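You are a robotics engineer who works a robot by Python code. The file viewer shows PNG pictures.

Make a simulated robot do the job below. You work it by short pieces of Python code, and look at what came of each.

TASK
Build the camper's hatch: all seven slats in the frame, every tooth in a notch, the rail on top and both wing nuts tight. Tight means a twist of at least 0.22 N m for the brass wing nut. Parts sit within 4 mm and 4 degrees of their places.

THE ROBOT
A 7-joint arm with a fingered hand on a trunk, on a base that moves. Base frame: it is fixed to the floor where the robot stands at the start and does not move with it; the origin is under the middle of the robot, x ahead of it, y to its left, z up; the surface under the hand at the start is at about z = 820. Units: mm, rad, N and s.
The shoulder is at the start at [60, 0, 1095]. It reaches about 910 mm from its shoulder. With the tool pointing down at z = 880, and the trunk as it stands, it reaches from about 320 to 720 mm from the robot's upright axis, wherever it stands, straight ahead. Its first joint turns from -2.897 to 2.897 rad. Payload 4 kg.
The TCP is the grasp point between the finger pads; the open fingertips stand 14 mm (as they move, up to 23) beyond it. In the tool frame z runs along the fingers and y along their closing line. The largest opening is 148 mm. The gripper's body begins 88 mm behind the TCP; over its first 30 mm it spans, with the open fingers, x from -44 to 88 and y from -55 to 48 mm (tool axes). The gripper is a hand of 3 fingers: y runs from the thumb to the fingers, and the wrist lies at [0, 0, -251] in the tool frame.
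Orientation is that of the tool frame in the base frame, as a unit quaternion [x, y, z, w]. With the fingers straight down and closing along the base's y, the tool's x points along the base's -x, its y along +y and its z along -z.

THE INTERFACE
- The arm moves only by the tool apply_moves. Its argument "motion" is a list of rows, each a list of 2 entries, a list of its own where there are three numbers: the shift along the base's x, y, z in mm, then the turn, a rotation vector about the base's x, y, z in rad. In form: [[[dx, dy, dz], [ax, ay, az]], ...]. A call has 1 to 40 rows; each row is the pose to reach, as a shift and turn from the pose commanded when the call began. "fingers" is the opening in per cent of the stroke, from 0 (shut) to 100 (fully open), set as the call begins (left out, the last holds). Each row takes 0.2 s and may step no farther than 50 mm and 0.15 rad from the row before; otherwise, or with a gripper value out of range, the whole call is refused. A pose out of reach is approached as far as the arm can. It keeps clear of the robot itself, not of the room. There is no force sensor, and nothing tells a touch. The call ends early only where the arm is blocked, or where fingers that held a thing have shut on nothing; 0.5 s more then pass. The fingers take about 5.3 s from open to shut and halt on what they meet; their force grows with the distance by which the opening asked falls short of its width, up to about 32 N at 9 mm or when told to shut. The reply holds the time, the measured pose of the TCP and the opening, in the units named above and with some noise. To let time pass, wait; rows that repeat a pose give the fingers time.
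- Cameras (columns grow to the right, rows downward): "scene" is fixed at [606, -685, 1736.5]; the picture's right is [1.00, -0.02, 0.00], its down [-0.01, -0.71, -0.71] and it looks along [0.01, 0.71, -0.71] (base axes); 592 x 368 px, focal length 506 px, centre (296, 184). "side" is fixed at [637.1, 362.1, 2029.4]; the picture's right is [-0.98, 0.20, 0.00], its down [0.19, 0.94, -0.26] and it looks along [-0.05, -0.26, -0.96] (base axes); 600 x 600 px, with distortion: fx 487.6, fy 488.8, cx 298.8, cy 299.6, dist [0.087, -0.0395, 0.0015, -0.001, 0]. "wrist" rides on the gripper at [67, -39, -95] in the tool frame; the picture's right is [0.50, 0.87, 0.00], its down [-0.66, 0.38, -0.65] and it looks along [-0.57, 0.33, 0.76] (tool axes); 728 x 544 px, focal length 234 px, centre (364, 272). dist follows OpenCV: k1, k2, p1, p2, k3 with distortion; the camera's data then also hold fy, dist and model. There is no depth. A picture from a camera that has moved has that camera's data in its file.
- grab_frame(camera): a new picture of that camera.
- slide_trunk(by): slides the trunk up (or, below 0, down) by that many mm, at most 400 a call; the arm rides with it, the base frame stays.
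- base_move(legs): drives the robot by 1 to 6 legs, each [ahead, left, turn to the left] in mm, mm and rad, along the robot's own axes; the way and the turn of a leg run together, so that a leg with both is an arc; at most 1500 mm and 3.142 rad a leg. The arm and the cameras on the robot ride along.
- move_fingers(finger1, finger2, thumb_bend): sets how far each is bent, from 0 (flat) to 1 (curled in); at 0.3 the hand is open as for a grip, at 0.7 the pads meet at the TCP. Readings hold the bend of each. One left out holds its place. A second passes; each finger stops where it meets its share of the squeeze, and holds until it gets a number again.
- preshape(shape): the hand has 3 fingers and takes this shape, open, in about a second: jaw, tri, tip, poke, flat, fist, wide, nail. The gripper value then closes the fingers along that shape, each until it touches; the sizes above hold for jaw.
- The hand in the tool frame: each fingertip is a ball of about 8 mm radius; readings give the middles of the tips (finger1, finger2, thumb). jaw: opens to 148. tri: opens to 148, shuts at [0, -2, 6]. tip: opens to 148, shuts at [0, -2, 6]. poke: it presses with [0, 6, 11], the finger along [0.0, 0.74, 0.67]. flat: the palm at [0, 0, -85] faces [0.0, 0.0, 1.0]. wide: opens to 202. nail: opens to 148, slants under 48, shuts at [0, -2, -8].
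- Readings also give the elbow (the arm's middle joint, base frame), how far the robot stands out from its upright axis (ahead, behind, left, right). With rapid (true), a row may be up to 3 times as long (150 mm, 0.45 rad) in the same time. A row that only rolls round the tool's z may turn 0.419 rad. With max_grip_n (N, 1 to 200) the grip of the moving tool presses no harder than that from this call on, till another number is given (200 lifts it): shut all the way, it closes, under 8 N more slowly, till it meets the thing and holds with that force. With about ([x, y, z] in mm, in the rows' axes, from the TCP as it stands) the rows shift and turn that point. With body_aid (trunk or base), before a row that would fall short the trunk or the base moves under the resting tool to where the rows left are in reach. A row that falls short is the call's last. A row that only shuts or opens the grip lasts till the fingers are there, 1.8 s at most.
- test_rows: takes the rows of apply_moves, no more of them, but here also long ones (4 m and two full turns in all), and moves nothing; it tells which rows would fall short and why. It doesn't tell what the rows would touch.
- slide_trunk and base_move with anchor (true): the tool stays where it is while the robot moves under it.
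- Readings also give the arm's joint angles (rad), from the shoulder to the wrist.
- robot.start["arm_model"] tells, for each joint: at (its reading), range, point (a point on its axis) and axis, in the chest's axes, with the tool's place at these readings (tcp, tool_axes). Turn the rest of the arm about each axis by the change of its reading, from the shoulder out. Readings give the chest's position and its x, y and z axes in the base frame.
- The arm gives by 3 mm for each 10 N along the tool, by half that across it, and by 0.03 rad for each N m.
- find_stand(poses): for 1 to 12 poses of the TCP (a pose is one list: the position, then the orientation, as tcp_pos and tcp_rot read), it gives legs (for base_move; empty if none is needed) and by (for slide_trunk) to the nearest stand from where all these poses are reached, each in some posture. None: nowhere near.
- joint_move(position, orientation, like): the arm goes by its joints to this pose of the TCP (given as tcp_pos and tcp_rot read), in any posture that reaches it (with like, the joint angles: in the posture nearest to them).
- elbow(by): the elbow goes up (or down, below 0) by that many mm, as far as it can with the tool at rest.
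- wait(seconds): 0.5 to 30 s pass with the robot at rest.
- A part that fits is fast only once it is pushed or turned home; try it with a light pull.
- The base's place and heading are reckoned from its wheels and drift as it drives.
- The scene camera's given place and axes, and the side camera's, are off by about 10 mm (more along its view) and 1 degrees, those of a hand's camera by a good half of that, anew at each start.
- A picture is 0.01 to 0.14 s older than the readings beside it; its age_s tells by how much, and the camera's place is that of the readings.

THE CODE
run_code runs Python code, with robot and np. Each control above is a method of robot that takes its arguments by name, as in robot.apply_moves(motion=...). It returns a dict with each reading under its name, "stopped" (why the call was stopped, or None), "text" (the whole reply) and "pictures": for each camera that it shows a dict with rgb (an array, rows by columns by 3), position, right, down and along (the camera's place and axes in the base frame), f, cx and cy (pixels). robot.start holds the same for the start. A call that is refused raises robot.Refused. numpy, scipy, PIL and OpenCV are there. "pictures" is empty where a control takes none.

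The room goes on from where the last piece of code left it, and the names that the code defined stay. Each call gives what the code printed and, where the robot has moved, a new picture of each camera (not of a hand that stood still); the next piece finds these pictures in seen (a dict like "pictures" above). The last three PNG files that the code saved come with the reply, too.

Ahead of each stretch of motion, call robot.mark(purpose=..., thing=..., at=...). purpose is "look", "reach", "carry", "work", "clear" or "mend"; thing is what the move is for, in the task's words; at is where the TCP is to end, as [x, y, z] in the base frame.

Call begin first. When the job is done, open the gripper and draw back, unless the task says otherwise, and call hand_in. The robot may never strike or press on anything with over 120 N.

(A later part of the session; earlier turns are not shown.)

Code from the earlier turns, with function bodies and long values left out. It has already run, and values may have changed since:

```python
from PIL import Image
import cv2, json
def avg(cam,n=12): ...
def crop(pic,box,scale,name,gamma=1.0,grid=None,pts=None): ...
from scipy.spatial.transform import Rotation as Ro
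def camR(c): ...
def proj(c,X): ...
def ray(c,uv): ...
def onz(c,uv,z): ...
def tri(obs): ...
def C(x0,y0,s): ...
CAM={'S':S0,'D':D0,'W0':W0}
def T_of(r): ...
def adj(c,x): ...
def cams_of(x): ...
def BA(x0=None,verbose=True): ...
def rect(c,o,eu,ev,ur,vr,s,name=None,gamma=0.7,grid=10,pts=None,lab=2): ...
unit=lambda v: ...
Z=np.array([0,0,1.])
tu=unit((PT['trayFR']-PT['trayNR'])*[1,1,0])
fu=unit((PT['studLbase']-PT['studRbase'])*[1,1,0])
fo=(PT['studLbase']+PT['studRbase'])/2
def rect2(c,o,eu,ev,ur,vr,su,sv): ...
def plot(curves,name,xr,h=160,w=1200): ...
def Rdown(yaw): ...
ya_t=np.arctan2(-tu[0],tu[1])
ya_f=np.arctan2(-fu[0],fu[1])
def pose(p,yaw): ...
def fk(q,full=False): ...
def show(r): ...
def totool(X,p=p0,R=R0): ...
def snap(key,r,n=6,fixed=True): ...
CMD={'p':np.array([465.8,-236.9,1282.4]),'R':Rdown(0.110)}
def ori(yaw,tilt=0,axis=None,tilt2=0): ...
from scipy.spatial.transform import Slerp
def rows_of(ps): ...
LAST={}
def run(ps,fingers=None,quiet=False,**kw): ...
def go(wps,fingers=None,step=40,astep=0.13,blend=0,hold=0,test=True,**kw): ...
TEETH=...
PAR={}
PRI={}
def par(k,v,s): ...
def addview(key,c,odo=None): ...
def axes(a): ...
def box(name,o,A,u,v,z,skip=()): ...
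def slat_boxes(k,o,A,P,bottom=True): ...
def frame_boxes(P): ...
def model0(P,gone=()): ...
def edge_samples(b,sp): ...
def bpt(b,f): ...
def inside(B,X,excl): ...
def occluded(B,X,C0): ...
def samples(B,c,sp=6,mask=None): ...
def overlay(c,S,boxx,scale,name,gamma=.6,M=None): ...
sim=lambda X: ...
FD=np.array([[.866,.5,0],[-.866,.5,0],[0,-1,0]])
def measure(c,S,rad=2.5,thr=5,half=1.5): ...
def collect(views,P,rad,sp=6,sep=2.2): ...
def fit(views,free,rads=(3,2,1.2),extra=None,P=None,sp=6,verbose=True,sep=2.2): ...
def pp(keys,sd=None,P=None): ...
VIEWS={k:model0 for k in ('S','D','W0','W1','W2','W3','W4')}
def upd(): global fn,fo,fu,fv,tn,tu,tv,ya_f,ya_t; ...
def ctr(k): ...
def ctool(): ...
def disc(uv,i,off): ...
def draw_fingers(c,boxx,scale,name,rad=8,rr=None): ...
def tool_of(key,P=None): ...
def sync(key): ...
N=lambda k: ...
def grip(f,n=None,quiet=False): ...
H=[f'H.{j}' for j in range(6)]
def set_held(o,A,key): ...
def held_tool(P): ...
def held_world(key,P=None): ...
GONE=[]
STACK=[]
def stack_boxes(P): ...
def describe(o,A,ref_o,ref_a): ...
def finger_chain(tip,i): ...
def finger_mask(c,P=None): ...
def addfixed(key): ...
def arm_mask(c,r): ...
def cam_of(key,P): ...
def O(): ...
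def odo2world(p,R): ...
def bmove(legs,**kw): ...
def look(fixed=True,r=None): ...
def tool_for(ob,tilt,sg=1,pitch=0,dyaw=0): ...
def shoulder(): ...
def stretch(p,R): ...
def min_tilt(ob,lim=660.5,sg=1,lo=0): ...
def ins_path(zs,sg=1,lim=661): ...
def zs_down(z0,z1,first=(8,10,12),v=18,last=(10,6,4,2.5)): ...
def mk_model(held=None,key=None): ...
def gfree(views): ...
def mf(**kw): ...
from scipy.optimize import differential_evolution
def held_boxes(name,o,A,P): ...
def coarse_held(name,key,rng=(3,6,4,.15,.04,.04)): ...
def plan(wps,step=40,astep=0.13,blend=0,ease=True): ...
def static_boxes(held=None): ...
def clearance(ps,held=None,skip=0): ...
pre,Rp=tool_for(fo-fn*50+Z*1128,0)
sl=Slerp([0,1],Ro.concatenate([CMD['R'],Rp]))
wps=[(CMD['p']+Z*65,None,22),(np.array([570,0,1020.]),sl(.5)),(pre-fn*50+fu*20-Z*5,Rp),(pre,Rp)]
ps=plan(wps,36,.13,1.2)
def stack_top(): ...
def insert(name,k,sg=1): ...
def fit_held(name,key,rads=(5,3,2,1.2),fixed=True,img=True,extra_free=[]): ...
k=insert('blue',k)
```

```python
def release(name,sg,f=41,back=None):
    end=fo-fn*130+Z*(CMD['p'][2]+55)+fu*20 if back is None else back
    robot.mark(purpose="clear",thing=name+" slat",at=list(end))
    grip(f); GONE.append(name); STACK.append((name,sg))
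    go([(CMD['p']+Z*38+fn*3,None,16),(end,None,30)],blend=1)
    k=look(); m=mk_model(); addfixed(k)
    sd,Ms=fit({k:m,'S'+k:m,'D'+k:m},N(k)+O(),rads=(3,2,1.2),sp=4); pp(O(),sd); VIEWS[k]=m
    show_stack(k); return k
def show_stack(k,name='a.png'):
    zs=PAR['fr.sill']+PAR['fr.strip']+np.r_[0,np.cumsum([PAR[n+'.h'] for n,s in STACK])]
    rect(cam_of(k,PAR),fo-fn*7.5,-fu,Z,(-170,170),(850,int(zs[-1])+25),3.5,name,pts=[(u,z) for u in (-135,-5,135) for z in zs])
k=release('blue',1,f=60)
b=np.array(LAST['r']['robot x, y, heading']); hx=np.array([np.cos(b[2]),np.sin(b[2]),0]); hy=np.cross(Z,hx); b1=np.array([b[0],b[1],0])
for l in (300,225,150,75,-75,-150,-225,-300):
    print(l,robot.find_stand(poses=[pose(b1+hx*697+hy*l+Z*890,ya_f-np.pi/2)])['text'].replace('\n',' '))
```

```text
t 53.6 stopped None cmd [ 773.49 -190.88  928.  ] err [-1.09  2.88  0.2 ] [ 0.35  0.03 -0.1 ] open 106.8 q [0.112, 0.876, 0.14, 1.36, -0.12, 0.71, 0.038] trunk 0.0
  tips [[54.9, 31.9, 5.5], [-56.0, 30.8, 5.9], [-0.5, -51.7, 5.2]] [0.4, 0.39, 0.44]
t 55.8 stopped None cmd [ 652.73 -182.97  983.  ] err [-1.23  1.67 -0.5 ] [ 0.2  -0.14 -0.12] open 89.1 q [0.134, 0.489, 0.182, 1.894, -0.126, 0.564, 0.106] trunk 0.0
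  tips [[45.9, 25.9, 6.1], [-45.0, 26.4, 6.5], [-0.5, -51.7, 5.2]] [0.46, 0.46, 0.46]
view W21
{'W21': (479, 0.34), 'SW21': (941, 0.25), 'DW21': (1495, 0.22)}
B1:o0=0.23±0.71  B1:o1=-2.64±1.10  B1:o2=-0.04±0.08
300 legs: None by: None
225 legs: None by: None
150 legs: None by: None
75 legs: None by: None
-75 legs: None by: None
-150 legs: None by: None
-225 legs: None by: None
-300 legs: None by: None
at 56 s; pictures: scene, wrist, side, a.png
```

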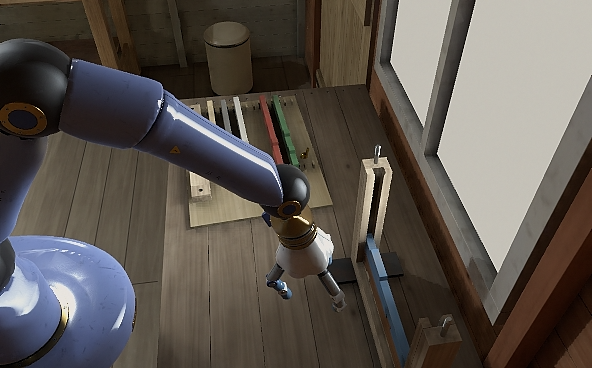

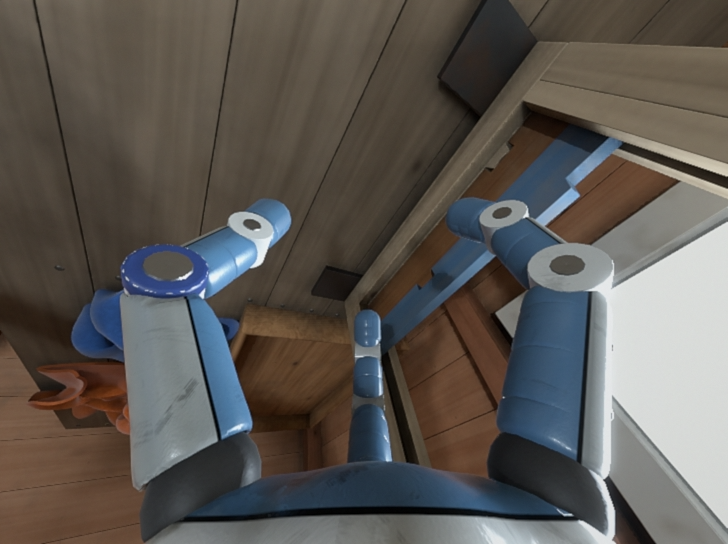

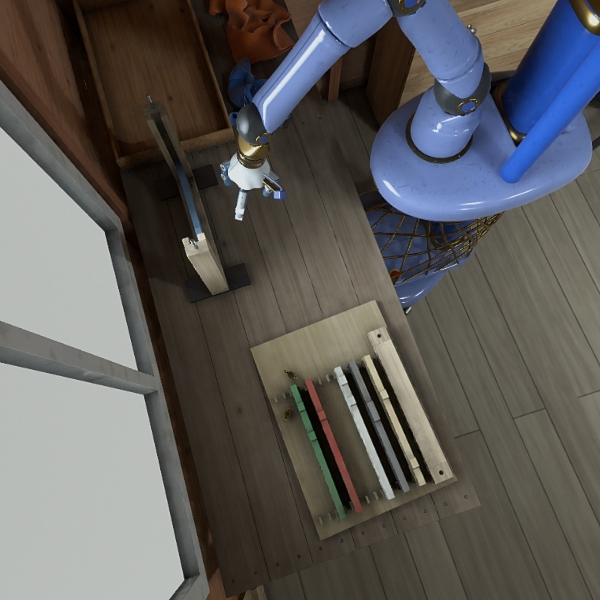

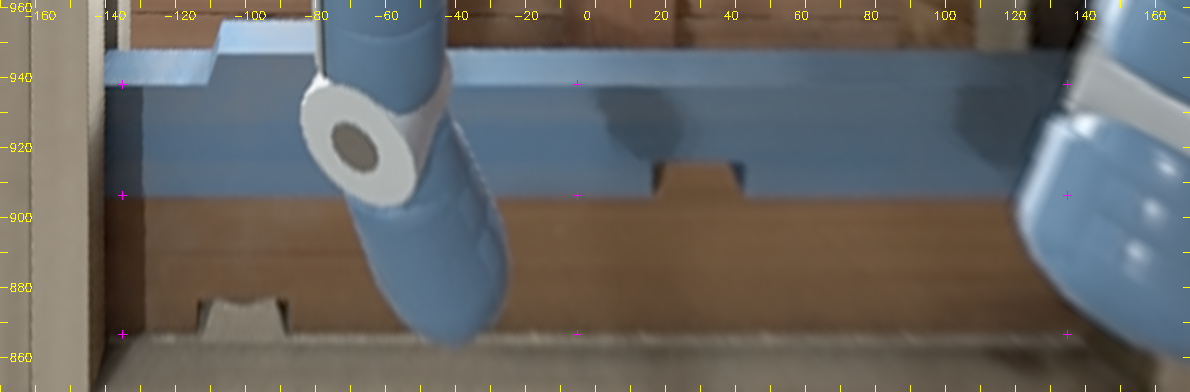

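```python
for a in (690,685):
  for l in (300,225,150,75,-75,-150,-225,-300):
    print(a,l,robot.find_stand(poses=[pose(b1+hx*a+hy*l+Z*890,ya_f-np.pi/2)])['text'].replace('\n',' '))
npr=np.array([np.cos(.108),np.sin(.108),0]); upr=np.cross(Z,npr)
print(b1@npr,b1@upr)
for n_b,u_b in ((79,-113),(79,-90),(66,-110),(66,-90),(79,-38)):
    sh=npr*(n_b+60)+upr*u_b+Z*1155
    st=lambda p,R: round(np.linalg.norm(p-R.as_matrix()[:,2]*250.7-sh))
    print(n_b,u_b,{k_:st(ctr(k_)-tn*3+Z*855,ori(ya_t-np.pi/2,t)) for k_,t in (('cream',4),('red',5),('green',6),('gray',-3),('white',-6))},
      [st(fo-fn*9+Z*1150,ori(ya_f-np.pi/2,t)) for t in (5,7,9,11)])
```

```text
690 300 legs: None by: None
690 225 legs: None by: None
690 150 legs: None by: None
690 75 legs: None by: None
690 -75 legs: None by: None
690 -150 legs: None by: None
690 -225 legs: None by: None
690 -300 legs: None by: None
685 300 legs: [[0.0, 300.0, 0.0]] by: 0.0
685 225 legs: [[0.0, 225.0, 0.0]] by: 0.0
685 150 legs: [[0.0, 150.0, 0.0]] by: 0.0
685 75 legs: [[0.0, 75.0, 0.0]] by: 0.0
685 -75 legs: [[0.0, -75.0, 0.0]] by: 0.0
685 -150 legs: None by: None
685 -225 legs: None by: None
685 -300 legs: None by: None
79.77762652100535 -262.42823839418463
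79 -113 {'cream': 534, 'red': 635, 'green': 660, 'gray': 577, 'white': 612} [658, 650, 641, 633]
79 -90 {'cream': 515, 'red': 619, 'green': 644, 'gray': 559, 'white': 596} [664, 655, 647, 639]
66 -110 {'cream': 539, 'red': 642, 'green': 667, 'gray': 583, 'white': 619} [670, 662, 654, 645]
66 -90 {'cream': 523, 'red': 628, 'green': 654, 'gray': 568, 'white': 605} [675, 667, 659, 651]
79 -38 {'cream': 474, 'red': 584, 'green': 610, 'gray': 521, 'white': 560} [680, 672, 664, 656]
at 56 s; pictures: scene, wrist, side
```

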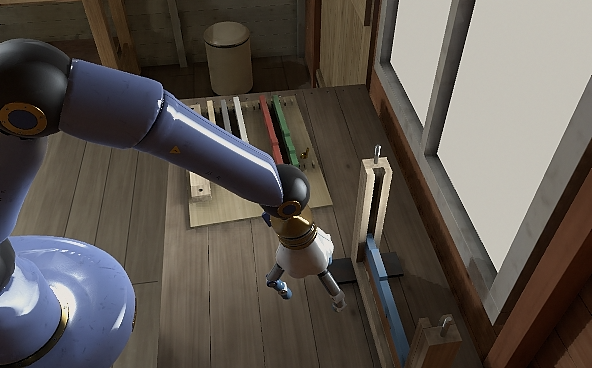

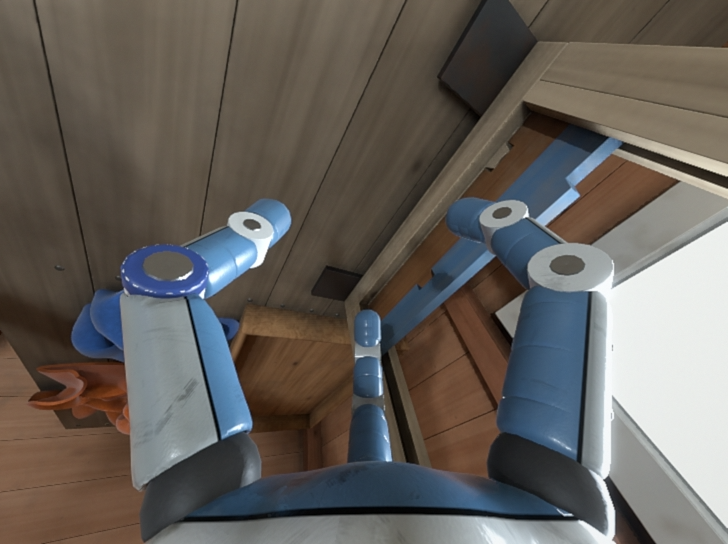

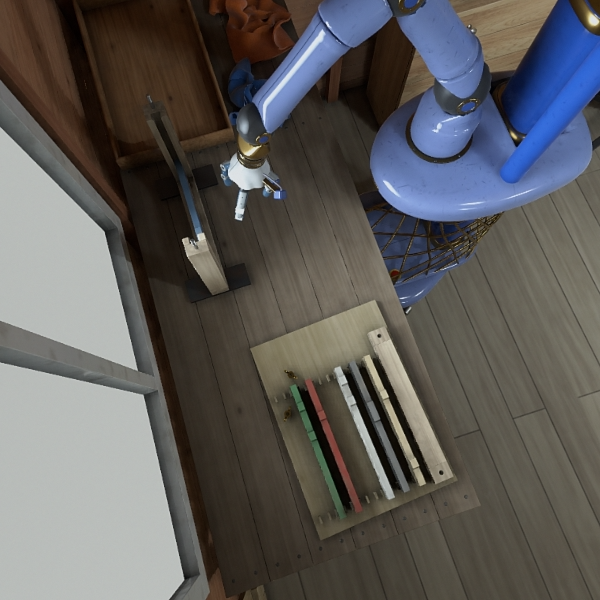

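```python
robot.mark(purpose="reach",thing="cream slat",at=list(ctr('cream')+Z*860))
r=bmove([[-2,160,0]])
def hover(name,tilt,dn,zg,via,f=41,yaw=-np.pi/2,h=50):
    A=axes(PAR[name+'.a']); Rg=ori(PAR[name+'.a']+yaw,tilt,A[0]); g=ctr(name)-A[1]*dn+Z*zg
    wps=via+[(g+Z*h,Rg)]
    cl=clearance(plan(wps,40,.13,1.5)); print(min(cl)); assert min(cl)[0]>12
    go(wps,fingers=f,blend=1.5)
    return g,Rg
def locate(fixed=False,rads=(5,3,1.2)):
    k=look(fixed); m=mk_model(); sd,Ms=fit({k:m},N(k)+O(),rads=rads,sp=4); pp(O(),sd); LAST['Ms']=Ms; return k
g,Rg=hover('cream',5,-3.2,PAR['zt']+PAR['cream.h']-12+4.4,[(np.array([470,220,965.]),None)])
r=mf(thumb_bend=0.655)
k=locate(); VIEWS[k]=mk_model(); print(tool_of(k)[0]-g)
```

```text
{'stopped': None, 'time': 57.7, 'tcp_pos': [633.8, -24.4, 982.1], 'tcp_rot': [0.66, 0.744, 0.083, 0.061], 'opening': 89.1, 'bend': [0.46, 0.46, 0.46], 'fingertips': [[45.9, 25.9, 6.1], [-45.0, 26.4, 6.5], [-0.5, -51.7, 5.2]], 'joint angles': [0.134, 0.49, 0.183, 1.89, -0.126, 0.567, 0.106], 'trunk travel left (down, up)': [-590.0, 0.0], 'robot x, y, heading': [86.0, -101.9, 0.106]}
(24, 'gray.t0')
t 61.9 stopped None cmd [409.51 378.7  910.  ] err [-1.71  2.8   1.1 ] [-0.05  0.2  -0.2 ] open 60.5 q [-0.899, 0.808, 0.131, 1.541, -0.236, 0.759, 1.086] trunk 0.0
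  tips [[32.6, 19.6, 5.6], [-32.7, 19.2, 6.7], [-0.1, -38.0, 6.4]] [0.54, 0.54, 0.53]
t 62.9 None 34.8 [0.54, 0.54, 0.65] [[32.6, 19.6, 5.6], [-32.7, 19.2, 6.7], [0.0, -19.0, 5.6]]
view W22
{'W22': (971, 0.42)}
B2:o0=-0.73±0.80  B2:o1=-3.23±0.78  B2:o2=0.17±0.07
[-4.38  0.26 50.82]
at 63 s; pictures: scene, wrist, side
```

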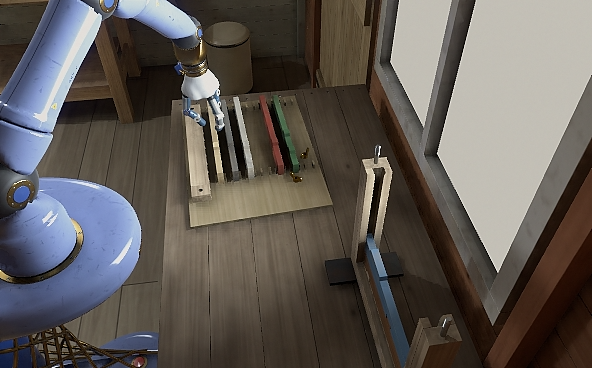

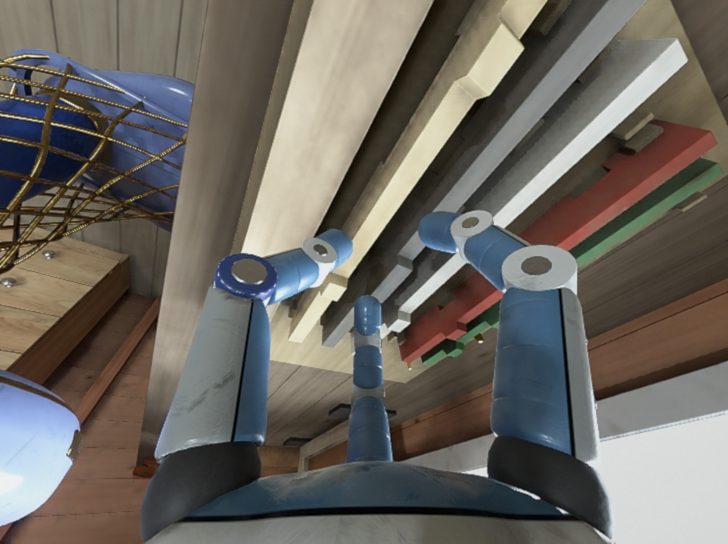

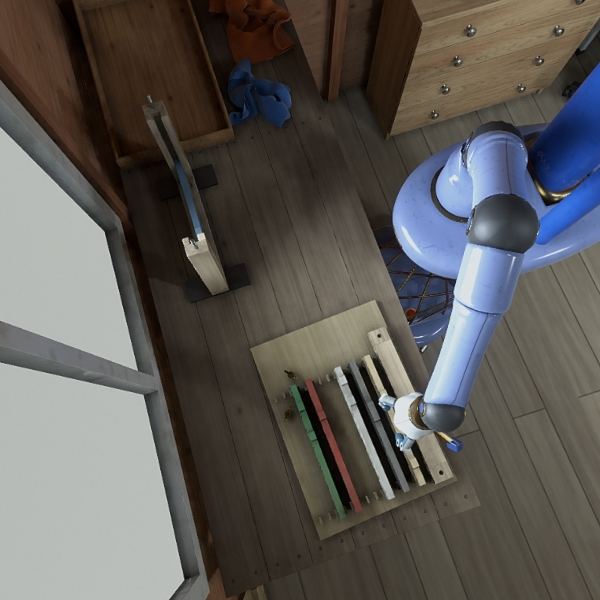

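```python
def wide_pick(name,k,tilt,depth,dn=-7,bend=.735,du=0):
    sync(k); A=axes(PAR[name+'.a']); n=-A[1]; Rg=ori(PAR[name+'.a']-np.pi/2,tilt,A[0])
    c0=ctr(name)+A[0]*du+Z*(PAR['zt']+PAR[name+'.h']-depth+6*np.cos(np.radians(tilt))-19.3*np.sin(np.radians(tilt)))
    go([(c0-n*2+Z*(depth+12),Rg,13),(c0-n*2.5+Z*3,Rg,9),(c0+n*dn,Rg,5)]); kg=look(False); m=mk_model()
    fit({kg:m},N(kg),rads=(3,2,1.2)); print('at',tool_of(kg)[0]-(c0+n*dn))
    mf(thumb_bend=bend); k=look(False)
    set_held(ctr(name)+Z*PAR['zt'],A,kg); pp(H)
    coarse_held(name,k,(3,6,4,.2,.04,.04)); fit_held(name,k,rads=(2,1.2),fixed=False); describe(*held_world(k),ctr(name),PAR[name+'.a'])
    return k
k=wide_pick('cream',k,5,11.5,dn=-6.5)
```

```text
sync [-4.38  0.26  0.82] [-0.05  0.11  0.05]
t 64.8 stopped None cmd [406.26 378.12 860.4 ] err [3.64 0.68 0.9 ] [-0.05  0.2  -0.2 ] open 34.1 q [-0.911, 0.909, 0.108, 1.532, -0.248, 0.667, 1.1] trunk 0.0
  tips [[32.6, 19.6, 5.6], [-32.7, 19.2, 6.7], [-0.3, -17.4, 6.1]] [0.54, 0.54, 0.65]
view W23
{'W23': (395, 0.44)}
at [ 1.15 -0.12 -0.53]
t 65.6 None 29.3 [0.53, 0.54, 0.69] [[32.8, 20.3, 5.6], [-32.9, 19.6, 5.5], [0.1, -9.7, 5.7]]
view W24
H.0=0.34  H.1=2.89  H.2=29.89  H.3=0.00  H.4=0.00  H.5=0.00
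coarse 5.53 -> 5.91 [-2.99 -0.24 -1.19] [-1.03 -0.43  0.19]
{'W24': (621, 0.35)}
H.0=-5.13±0.07  H.1=3.63±0.27  H.2=30.20±0.22  H.3=-0.61±0.30  H.4=-0.51±0.14  H.5=0.30±0.10
  unmatched share 0.08
  bottom centre u=-5.73 n=0.57 z=829.66 | +u end: dn=1.17 dz=-1.50 | lean(top toward +n) -0.59 deg
at 66 s; pictures: scene, wrist, side, a.png
```

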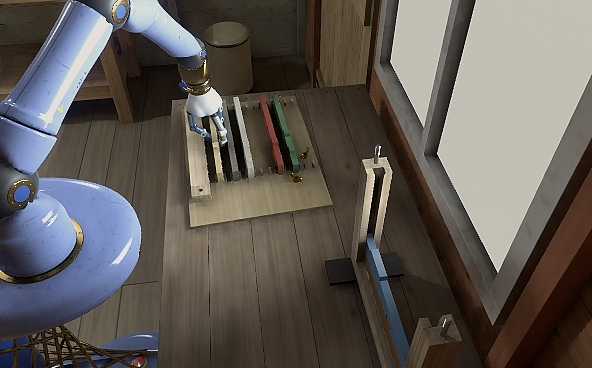

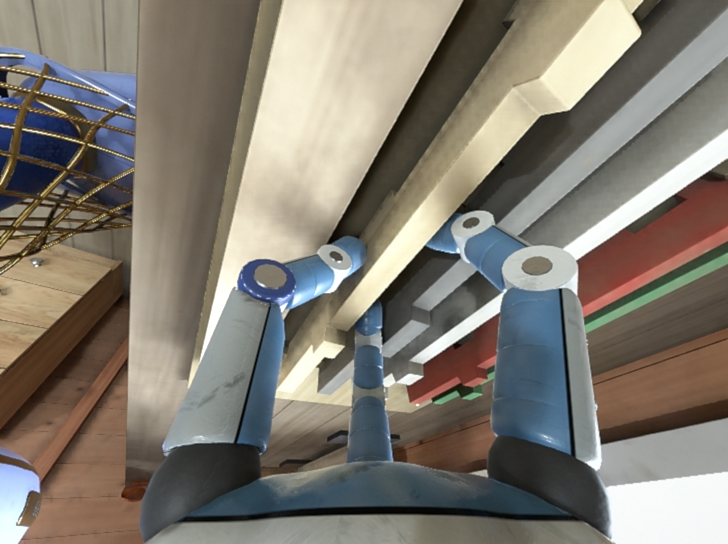

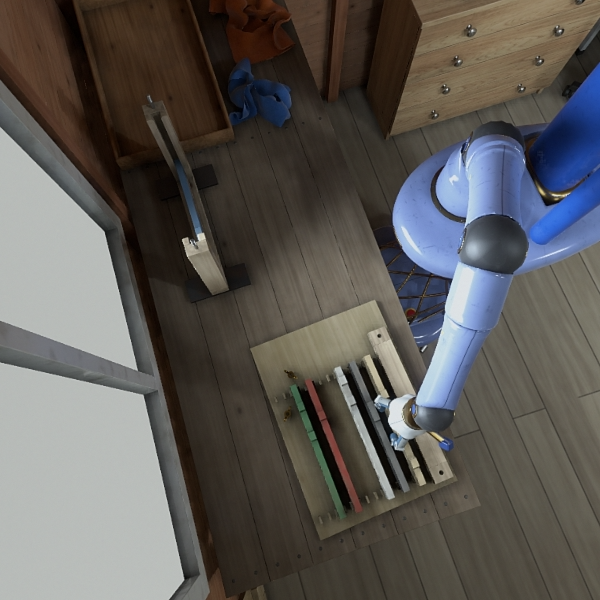

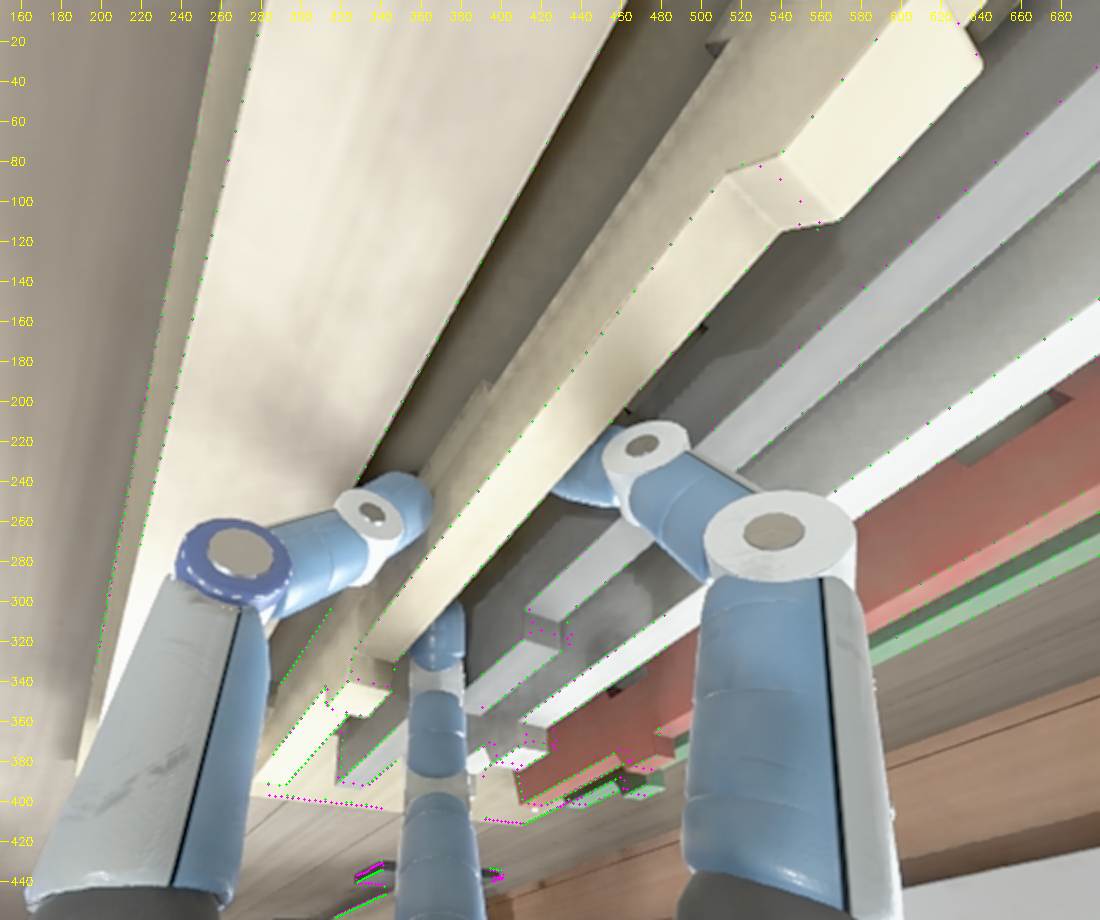

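```python
A=axes(PAR['cream.a'])
ims=[rect(cam_of(kk,PAR),ctr('cream')+Z*(PAR['zt']+PAR['cream.h']+dz),A[0],A[1],(-165,165),(-18,18),4.2,None,.9,grid=5,lab=4) for kk in ('W22','W23','W24') for dz in (0,9)]
Image.fromarray(np.vstack(ims)).save('a.png')
```

```text
at 66 s; pictures: a.png
```

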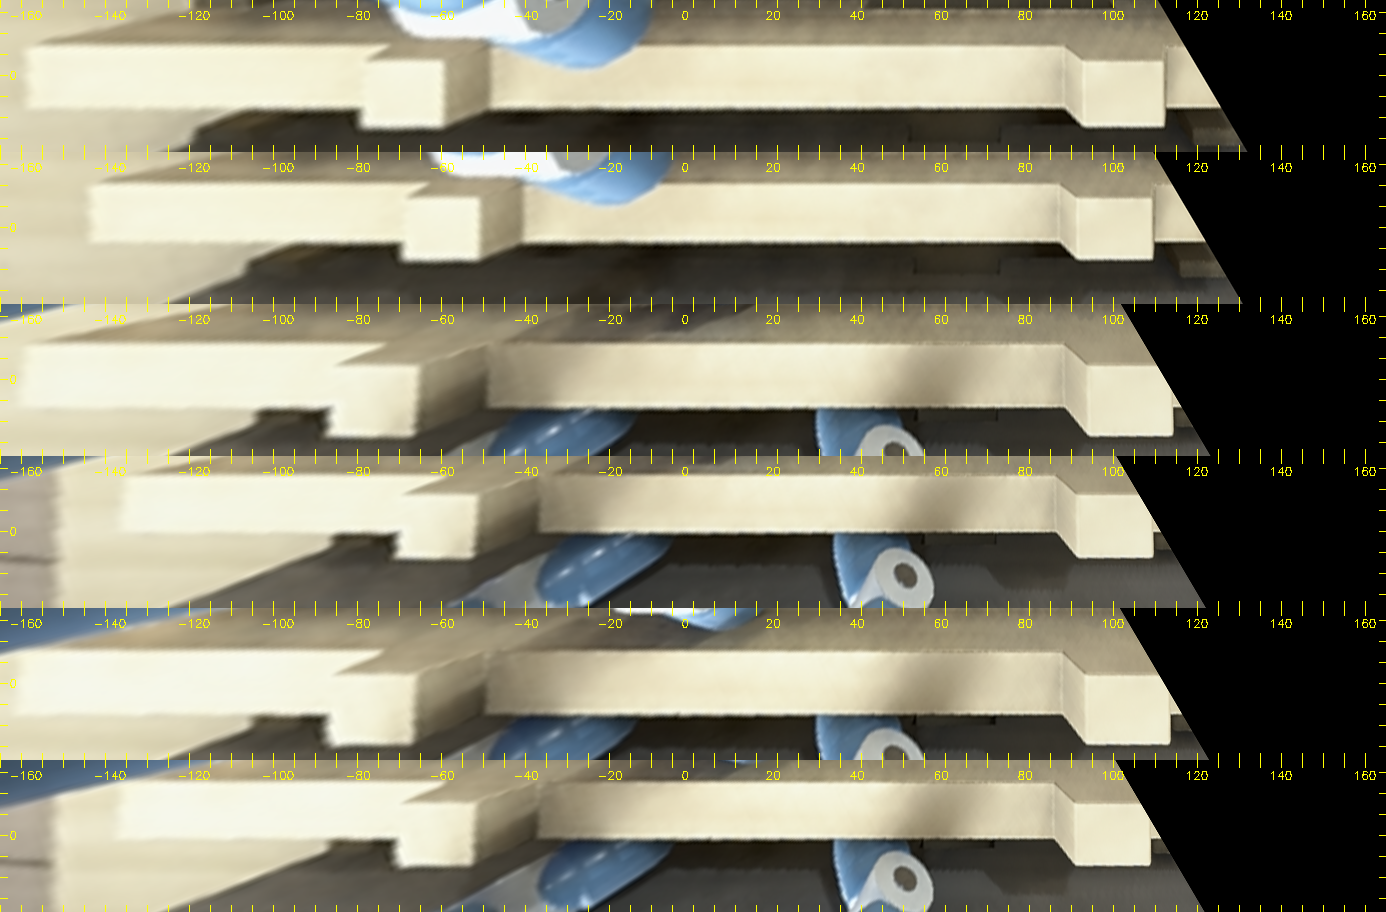

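```python
for kk in TEETH:
    for i,(s_,w) in enumerate(TEETH[kk]): PRI[f'{kk}.t{i}']=(s_,.21)
PRI['fr.t']=(100,.21)
par('w20',18,1); par('w45',44,2); par('w65',65,2)
def slat_boxes(k,o,A,P,bottom=True):
    L,T,h=P['L']/2,P['T']/2,P[k+'.h']
    B=[box(k,o,A,(-L,L),(-T,T),(0,h),() if bottom else ('bot',))]
    for i,(s_,w_) in enumerate(TEETH[k]):
        s_=P[f'{k}.t{i}']; w_=P[f'w{w_}']; B.append(box(f'{k}.t{i}',o,A,(s_-w_/2,s_+w_/2),(-T,T),(h,h+P['th']),('bot','vert')))
    return B
def coarse_cam(key,m,rng=(7,7,3),skip=None):
    c=cam_of(key,PAR); img=cv2.GaussianBlur(CAM[key]['f32']**.7,(0,0),1.2)
    gx=cv2.Sobel(img,cv2.CV_32F,1,0); gy=cv2.Sobel(img,cv2.CV_32F,0,1)
    if 'mask' not in CAM[key]: CAM[key]['mask']=finger_mask(CAM[key])
    B=m(PAR); S=samples(B,c,4,CAM[key]['mask']); ok=np.array([not(skip and B[j]['name'].startswith(skip)) for j in S['j']]); S={a:b[ok] for a,b in S.items()}
    X=np.array([bpt(B[j],f) for j,f in zip(S['j'],S['f'])])
    def cost(x):
        uv=proj(c,X-x).astype(np.float32)[None]
        a=cv2.remap(gx,uv[...,0],uv[...,1],cv2.INTER_LINEAR)[0]; b=cv2.remap(gy,uv[...,0],uv[...,1],cv2.INTER_LINEAR)[0]
        return -np.mean(np.sqrt(np.linalg.norm(a*S['n'][:,:1]+b*S['n'][:,1:],axis=1)))
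    s=differential_evolution(cost,[(-v,v) for v in rng],popsize=25,maxiter=60,seed=0,tol=1e-4,polish=False)
    print('coarse cam',round(-cost(np.zeros(3)),2),'->',round(-s.fun,2),s.x)
    st=CAM[key]['stand']; PAR[st+':o0']+=s.x[0]; PAR[st+':o1']+=s.x[1]
def locate(fixed=False,rads=(3,2,1.2)):
    k=look(fixed); m=mk_model(); coarse_cam(k,m); sd,Ms=fit({k:m},N(k)+O(),rads=rads,sp=4); pp(O(),sd); LAST['Ms']=Ms; return k
m=VIEWS['W22']; coarse_cam('W22',m)
for kk in O(): PRI[kk]=(PRI[kk][0],PRI[kk][1]*2)
sd,Ms=fit({'W22':m},N('W22')+O(),rads=(3,2,1.2),sp=4); pp(O(),sd)
sd,Ms=fit(VIEWS,gfree(VIEWS),rads=(2,1.2)); pp([k_ for k_ in PAR if (':' not in k_ or k_[0]=='B') and '.t0' not in k_ and '.t1' not in k_],sd); upd()
fit_held('cream','W24',rads=(3,2,1.2),fixed=False); describe(*held_world('W24'),ctr('cream'),PAR['cream.a'])
def carry(name,k,sg=1,mid=None):
    robot.mark(purpose="carry",thing=name+" slat",at=list(fo+Z*(stack_top()+28)))
    sync(k); pre,Rp=tool_for(fo-fn*50+Z*1129,0,sg); p=CMD['p']
    wps=[(p+Z*16,None,10),(p+Z*70-tu*8,None,28)]+(mid or [(np.array([605,40,1070.]),Rp)])+[(pre-fn*40+fu*30-Z*3,Rp),(pre,Rp)]
    ps=plan(wps,38,.13,1.0); cl=clearance(ps,name); print(cl); assert min(cl[5:])[0]>12
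    go(wps,step=38,blend=1.0)
    k=look(); coarse_held(name,k,(2,5,3,.12,.03,.03)); coarse_cam(k,mk_model(name,k),skip=name); fit_held(name,k,rads=(3,2,1.2),extra_free=O()); describe(*held_world(k),fo,ya_f)
    print('stretch',stretch(*tool_for(fo+Z*1123,0,sg)),min_tilt(fo+Z*1123,660,sg)); return k
k=carry('cream','W24')
```

```text
coarse cam 5.67 -> 5.93 [-0.91  4.38  0.21]
{'W22': (1074, 0.37)}
B2:o0=-2.05±0.86  B2:o1=1.84±0.81  B2:o2=0.12±0.07
{'S': (1265, 0.22), 'D': (1142, 0.22), 'W0': (874, 0.29), 'W1': (902, 0.27), 'W2': (816, 0.27), 'W3': (1340, 0.28), 'W4': (1185, 0.28), 'W5': (849, 0.27), 'W6': (580, 0.35), 'W13': (265, 0.35), 'W14': (597, 0.42), 'W21': (329, 0.3), 'W22': (733, 0.32)}
cream.x=413.97±0.56  cream.y=378.57±0.57  cream.a=10.18±0.08  cream.h=37.37±0.11  gray.x=451.35±0.56  gray.y=385.36±0.56  gray.a=10.20±0.08  gray.h=35.48±0.12  white.x=488.74±0.56  white.y=392.04±0.54  white.a=10.19±0.08  white.h=39.63±0.13  brown.x=526.22±0.56  brown.y=398.86±0.54  brown.a=10.20±0.08  brown.h=39.60±0.13  red.x=563.63±0.57  red.y=405.61±0.54  red.a=10.17±0.08  red.h=33.64±0.11  green.x=601.02±0.57  green.y=411.15±0.54  green.a=10.17±0.08  green.h=29.60±0.11  blue.x=539.72±0.51  blue.y=151.62±0.51  blue.a=102.82±0.08  blue.h=31.68±0.11  L=306.72±0.25  T=15.03±0.03  th=8.95±0.05  zt=832.02±2.23  rail.x=366.36±0.56  rail.y=349.86±0.61  rail.a=10.18±0.08  rail.h=21.54±0.12  rail.L=370.18±0.48  rail.W=44.90±0.09  tray.x=506.37±0.55  tray.y=344.27±0.54  tray.a=10.26±0.08  tray.L=459.02±0.40  tray.W=339.30±0.32  fr.x=783.91±0.71  fr.y=-186.22±0.61  fr.a=6.99±0.08  fr.top=1119.43±2.22  fr.sill=866.33±2.23  fr.out=179.61±0.18  fr.in=140.07±0.15  fr.gb=154.39±0.28  fr.W=44.65±0.13  fr.g=15.59±0.19  fr.foot=832.78±2.23  fr.fL=159.49±0.28  fr.fi=119.88±0.17  fr.fo=179.27±0.19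  fr.t=100.02±0.19  fr.su=167.00±2.00  fr.st=1160.00±5.00  S.0=2.38±1.39  S.1=1.28±1.82  S.2=16.04±1.88  S.3=0.11±0.04  S.4=-0.26±0.06  S.5=-0.73±0.06  D.0=6.79±1.34  D.1=0.84±1.41  D.2=-7.61±2.28  D.3=0.42±0.06  D.4=0.16±0.06  D.5=0.07±0.07  W.0=-1.35±0.51  W.1=0.66±1.49  W.2=-4.23±1.71  W.3=0.11±0.03  W.4=-0.10±0.05  W.5=-0.18±0.06  H.0=-5.13  H.3=-0.61  H.1=3.63  H.4=-0.51  H.2=30.20  H.5=0.30  B1:o0=-0.13±0.63  B1:o1=-1.84±0.79  B1:o2=-0.03±0.05  fr.strip=2.08±0.27  B2:o0=-1.56±0.97  B2:o1=1.77±0.93  B2:o2=0.12±0.08  w20=18.16±0.07  w45=44.13±0.16  w65=64.91±0.19
{'W24': (678, 0.3)}
H.0=-5.71±0.05  H.1=4.14±0.22  H.2=28.34±0.11  H.3=-1.07±0.30  H.4=-0.18±0.09  H.5=0.07±0.07
  unmatched share 0.08
  bottom centre u=-0.11 n=0.01 z=832.11 | +u end: dn=0.15 dz=-0.60 | lean(top toward +n) -1.01 deg
sync [ 0.35  4.86 -0.4 ] [-0.13  0.24 -0.03]
[(3, 'gray.t0'), (9, 'gray.t0'), (17, 'gray.t0'), (27, 'gray.t0'), (38, 'gray.t0'), (48, 'gray.t0'), (60, 'gray.t0'), (70, 'white.t0'), (81, 'white.t1'), (93, 'white.t0'), (105, 'white.t1'), (118, 'white.t0'), (133, 'white.t0'), (124, 'postL'), (100, 'postL'), (85, 'postL'), (78, 'cheekNL'), (73, 'cheekNL'), (64, 'postL'), (59, 'cheekNL'), (64, 'cheekNL'), (52, 'postL'), (37, 'postL'), (26, 'postL'), (22, 'cheekNL')]
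t 71.0 stopped None cmd [ 727.65 -187.45 1157.02] err [ 2.35 -4.15 -0.32] [ 0.21 -0.07 -0.2 ] open 28.6 q [0.309, 0.724, 0.038, 0.881, 0.002, 1.471, -0.297] trunk 0.0
  tips [[33.3, 19.5, 5.9], [-32.9, 19.8, 5.7], [0.0, -8.4, 6.0]] [0.53, 0.54, 0.69]
view W25
coarse 2.1 -> 2.94 [ 0.01 -4.16  0.45] [-0.96  1.72  1.72]
coarse cam 4.46 -> 4.94 [-1.39 -0.17  0.54]
{'W25': (396, 0.44), 'SW25': (889, 0.31), 'DW25': (1236, 0.23)}
H.0=-3.29±0.38  H.1=0.50±0.59  H.2=28.15±0.36  H.3=-2.01±0.65  H.4=2.17±0.33  H.5=1.44±0.21  B2:o0=-2.14±0.74  B2:o1=0.50±1.25  B2:o2=0.16±0.08
  unmatched share 0.79
  bottom centre u=3.05 n=-53.02 z=1130.47 | +u end: dn=2.77 dz=7.34 | lean(top toward +n) -1.19 deg
stretch 673.8124385850639 3.1
at 71 s; pictures: scene, wrist, side, a.png
```

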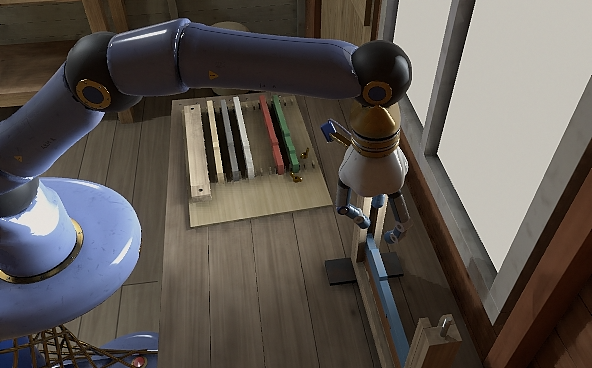

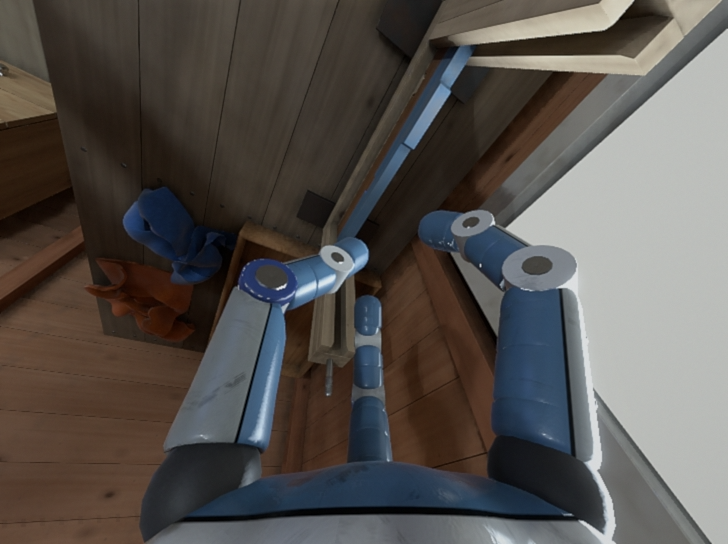

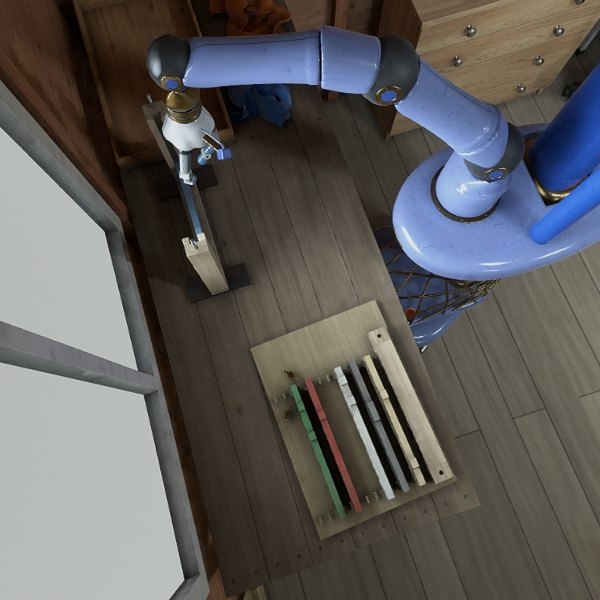

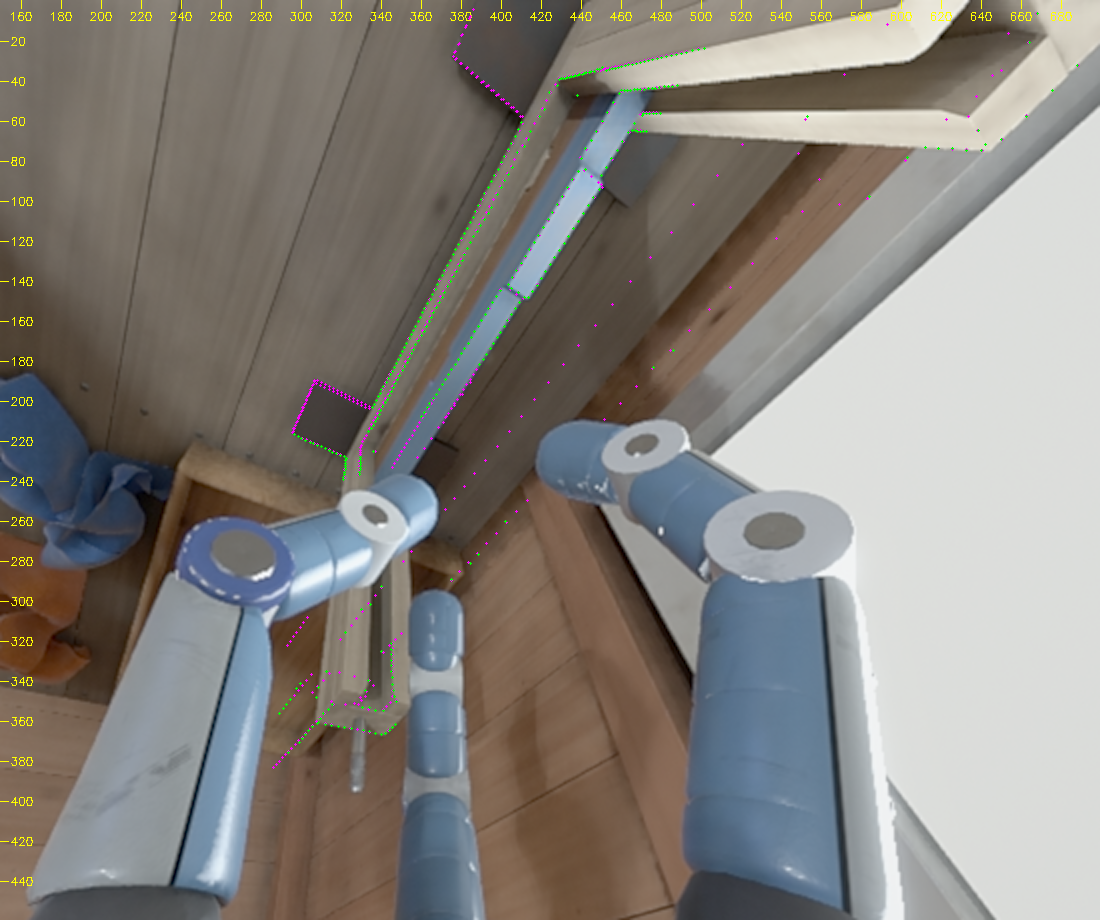

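```python
m=mk_model(); sd,Ms=fit({'W25':m},N('W25')+O(),rads=(3,2,1.2),sp=4); VIEWS['W25']=m
Q=dict(PAR); kk=['cream.x','cream.y','cream.a']; sd,Ms=fit({'SW25':m,'DW25':m},kk,rads=(2,1.2),P=Q); pp(kk,sd,Q); pp(kk)
sync('W25')
robot.mark(purpose="mend",thing="cream slat",at=list(ctr('cream')+Z*862))
g,Rg=hover('cream',5,-2.5,PAR['zt']+PAR['cream.h']-12+4.4,[(np.array([480,230,985.]),None)],f=None)
k=locate(); sd,Ms=fit({k:m},N(k)+O()+kk,rads=(3,2,1.2),sp=4,P=(Q:=dict(PAR))); pp(kk,sd,Q); print(tool_of(k)[0]-g)
```

```text
{'W25': (610, 0.36)}
{'SW25': (718, 0.25), 'DW25': (968, 0.22)}
cream.x=413.84±0.21  cream.y=378.62±0.21  cream.a=10.31±0.12
cream.x=413.97  cream.y=378.57  cream.a=10.18
sync [0.34 0.83 1.31] [ 0.31 -0.24  0.05]
(26, 'gray.t0')
t 75.3 stopped None cmd [411.51 378.13 911.79] err [ 2.99 -2.73 -0.89] [-0.27 -0.07 -0.03] open 28.5 q [-0.894, 0.81, 0.117, 1.548, -0.232, 0.75, 1.07] trunk 0.0
  tips [[33.3, 19.5, 5.9], [-32.9, 19.8, 5.7], [0.0, -8.4, 6.0]] [0.53, 0.54, 0.69]
view W26
coarse cam 5.78 -> 5.88 [-0.33  0.57 -0.12]
{'W26': (1028, 0.28)}
B2:o0=-1.83±0.86  B2:o1=1.23±0.81  B2:o2=0.19±0.07
{'W26': (1031, 0.29)}
cream.x=414.01±0.11  cream.y=378.76±0.10  cream.a=10.05±0.07
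[ 0.16  0.57 48.02]
at 75 s; pictures: scene, wrist, side
```

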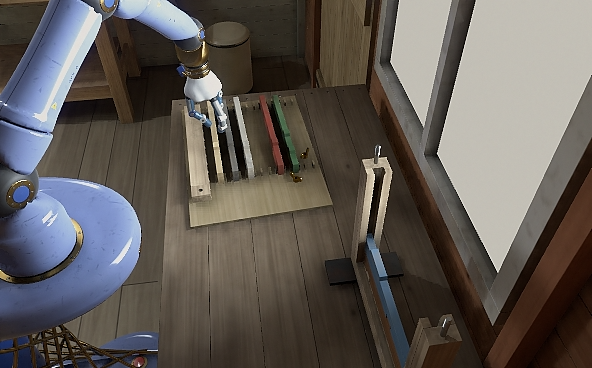

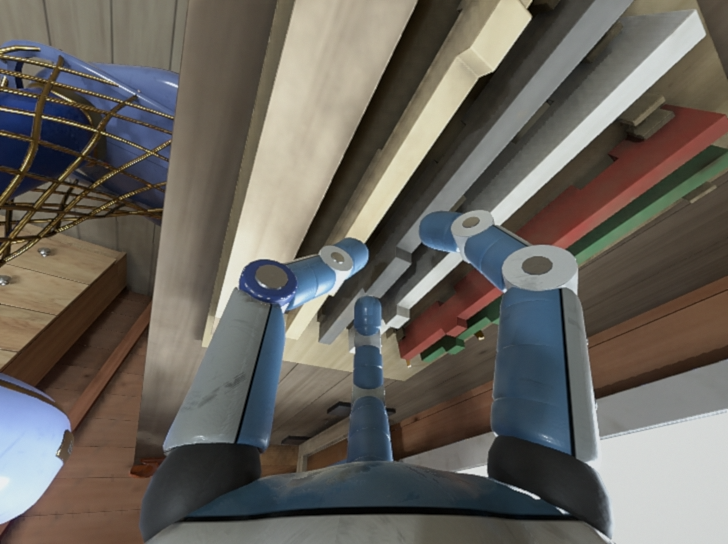

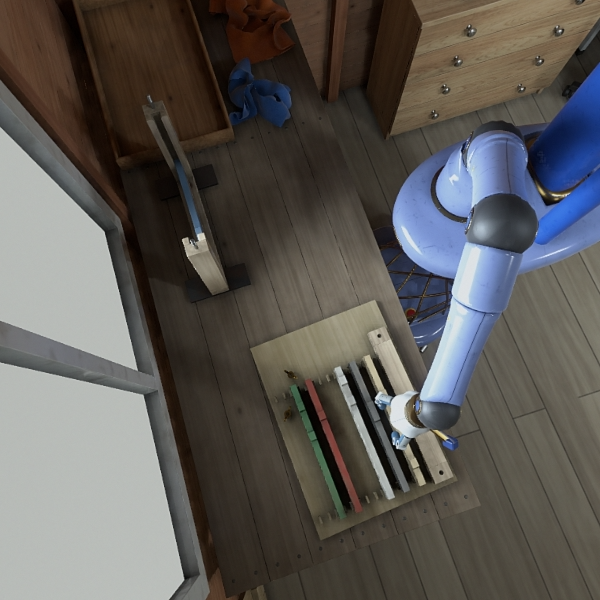

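```python
VIEWS[k]=m
def wide_pick(name,k,tilt,depth,bend=.76,du=0,push=1.5,clear=2):
    sync(k); A=axes(PAR[name+'.a']); n=-A[1]; Rg=ori(PAR[name+'.a']-np.pi/2,tilt,A[0]); t=np.radians(tilt)
    tp=np.array(LAST['r']['fingertips']); yf=np.mean([tp[0]@FD[0],tp[1]@FD[1]])/2
    c0=ctr(name)+A[0]*du+Z*(PAR['zt']+PAR[name+'.h']-depth+6*np.cos(t)-yf*np.sin(t))+n*(15.3-yf*np.cos(t)-6*np.sin(t))
    go([(c0+n*clear+Z*(depth+14),Rg,13),(c0+n*clear+Z*3,Rg,9),(c0-n*push,Rg,5)]); kg=look(False); m=mk_model()
    fit({kg:m},N(kg),rads=(3,2,1.2)); print('at',tool_of(kg)[0]-(c0-n*push))
    mf(thumb_bend=bend); k=look(False)
    set_held(ctr(name)+Z*PAR['zt'],A,kg); pp(H)
    coarse_held(name,k,(2,6,4,.2,.04,.04)); fit_held(name,k,rads=(2,1.2),fixed=False); describe(*held_world(k),ctr(name),PAR[name+'.a'])
    return k
mf(finger1=.57,finger2=.57,thumb_bend=.643)
k=wide_pick('cream',k,7.5,11)
```

```text
t 76.2 None 32.0 [0.56, 0.56, 0.64] [[29.7, 17.0, 5.4], [-29.2, 17.1, 6.6], [0.3, -18.9, 5.8]]
sync [ 0.16  0.57 -1.98] [-0.28 -0.16  0.14]
t 78.0 stopped None cmd [410.18 377.89 862.11] err [ 2.12 -5.99  0.99] [-0.11  0.08  0.06] open 32.0 q [-0.929, 0.88, 0.089, 1.588, -0.298, 0.616, 1.15] trunk 0.0
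  tips [[29.7, 17.0, 5.4], [-29.2, 17.1, 6.6], [0.3, -18.9, 5.8]] [0.56, 0.56, 0.64]
view W27
{'W27': (453, 0.39)}
at [-0.12 -1.41  0.77]
t 79.2 None 24.3 [0.55, 0.55, 0.7] [[30.3, 18.2, 5.8], [-30.4, 18.7, 5.7], [-0.1, -8.0, 6.2]]
view W28
H.0=1.36  H.1=0.17  H.2=31.15  H.3=0.00  H.4=0.00  H.5=0.00
coarse 3.15 -> 6.46 [-0.86  2.54  1.63] [ 0.14 -0.32  0.17]
{'W28': (700, 0.3)}
H.0=0.16±0.07  H.1=2.44±0.30  H.2=32.72±0.18  H.3=0.51±0.37  H.4=-0.25±0.13  H.5=0.11±0.09
  unmatched share 0.03
  bottom centre u=-0.97 n=1.05 z=831.36 | +u end: dn=0.41 dz=-0.60 | lean(top toward +n) 0.66 deg
at 79 s; pictures: scene, wrist, side, a.png
```

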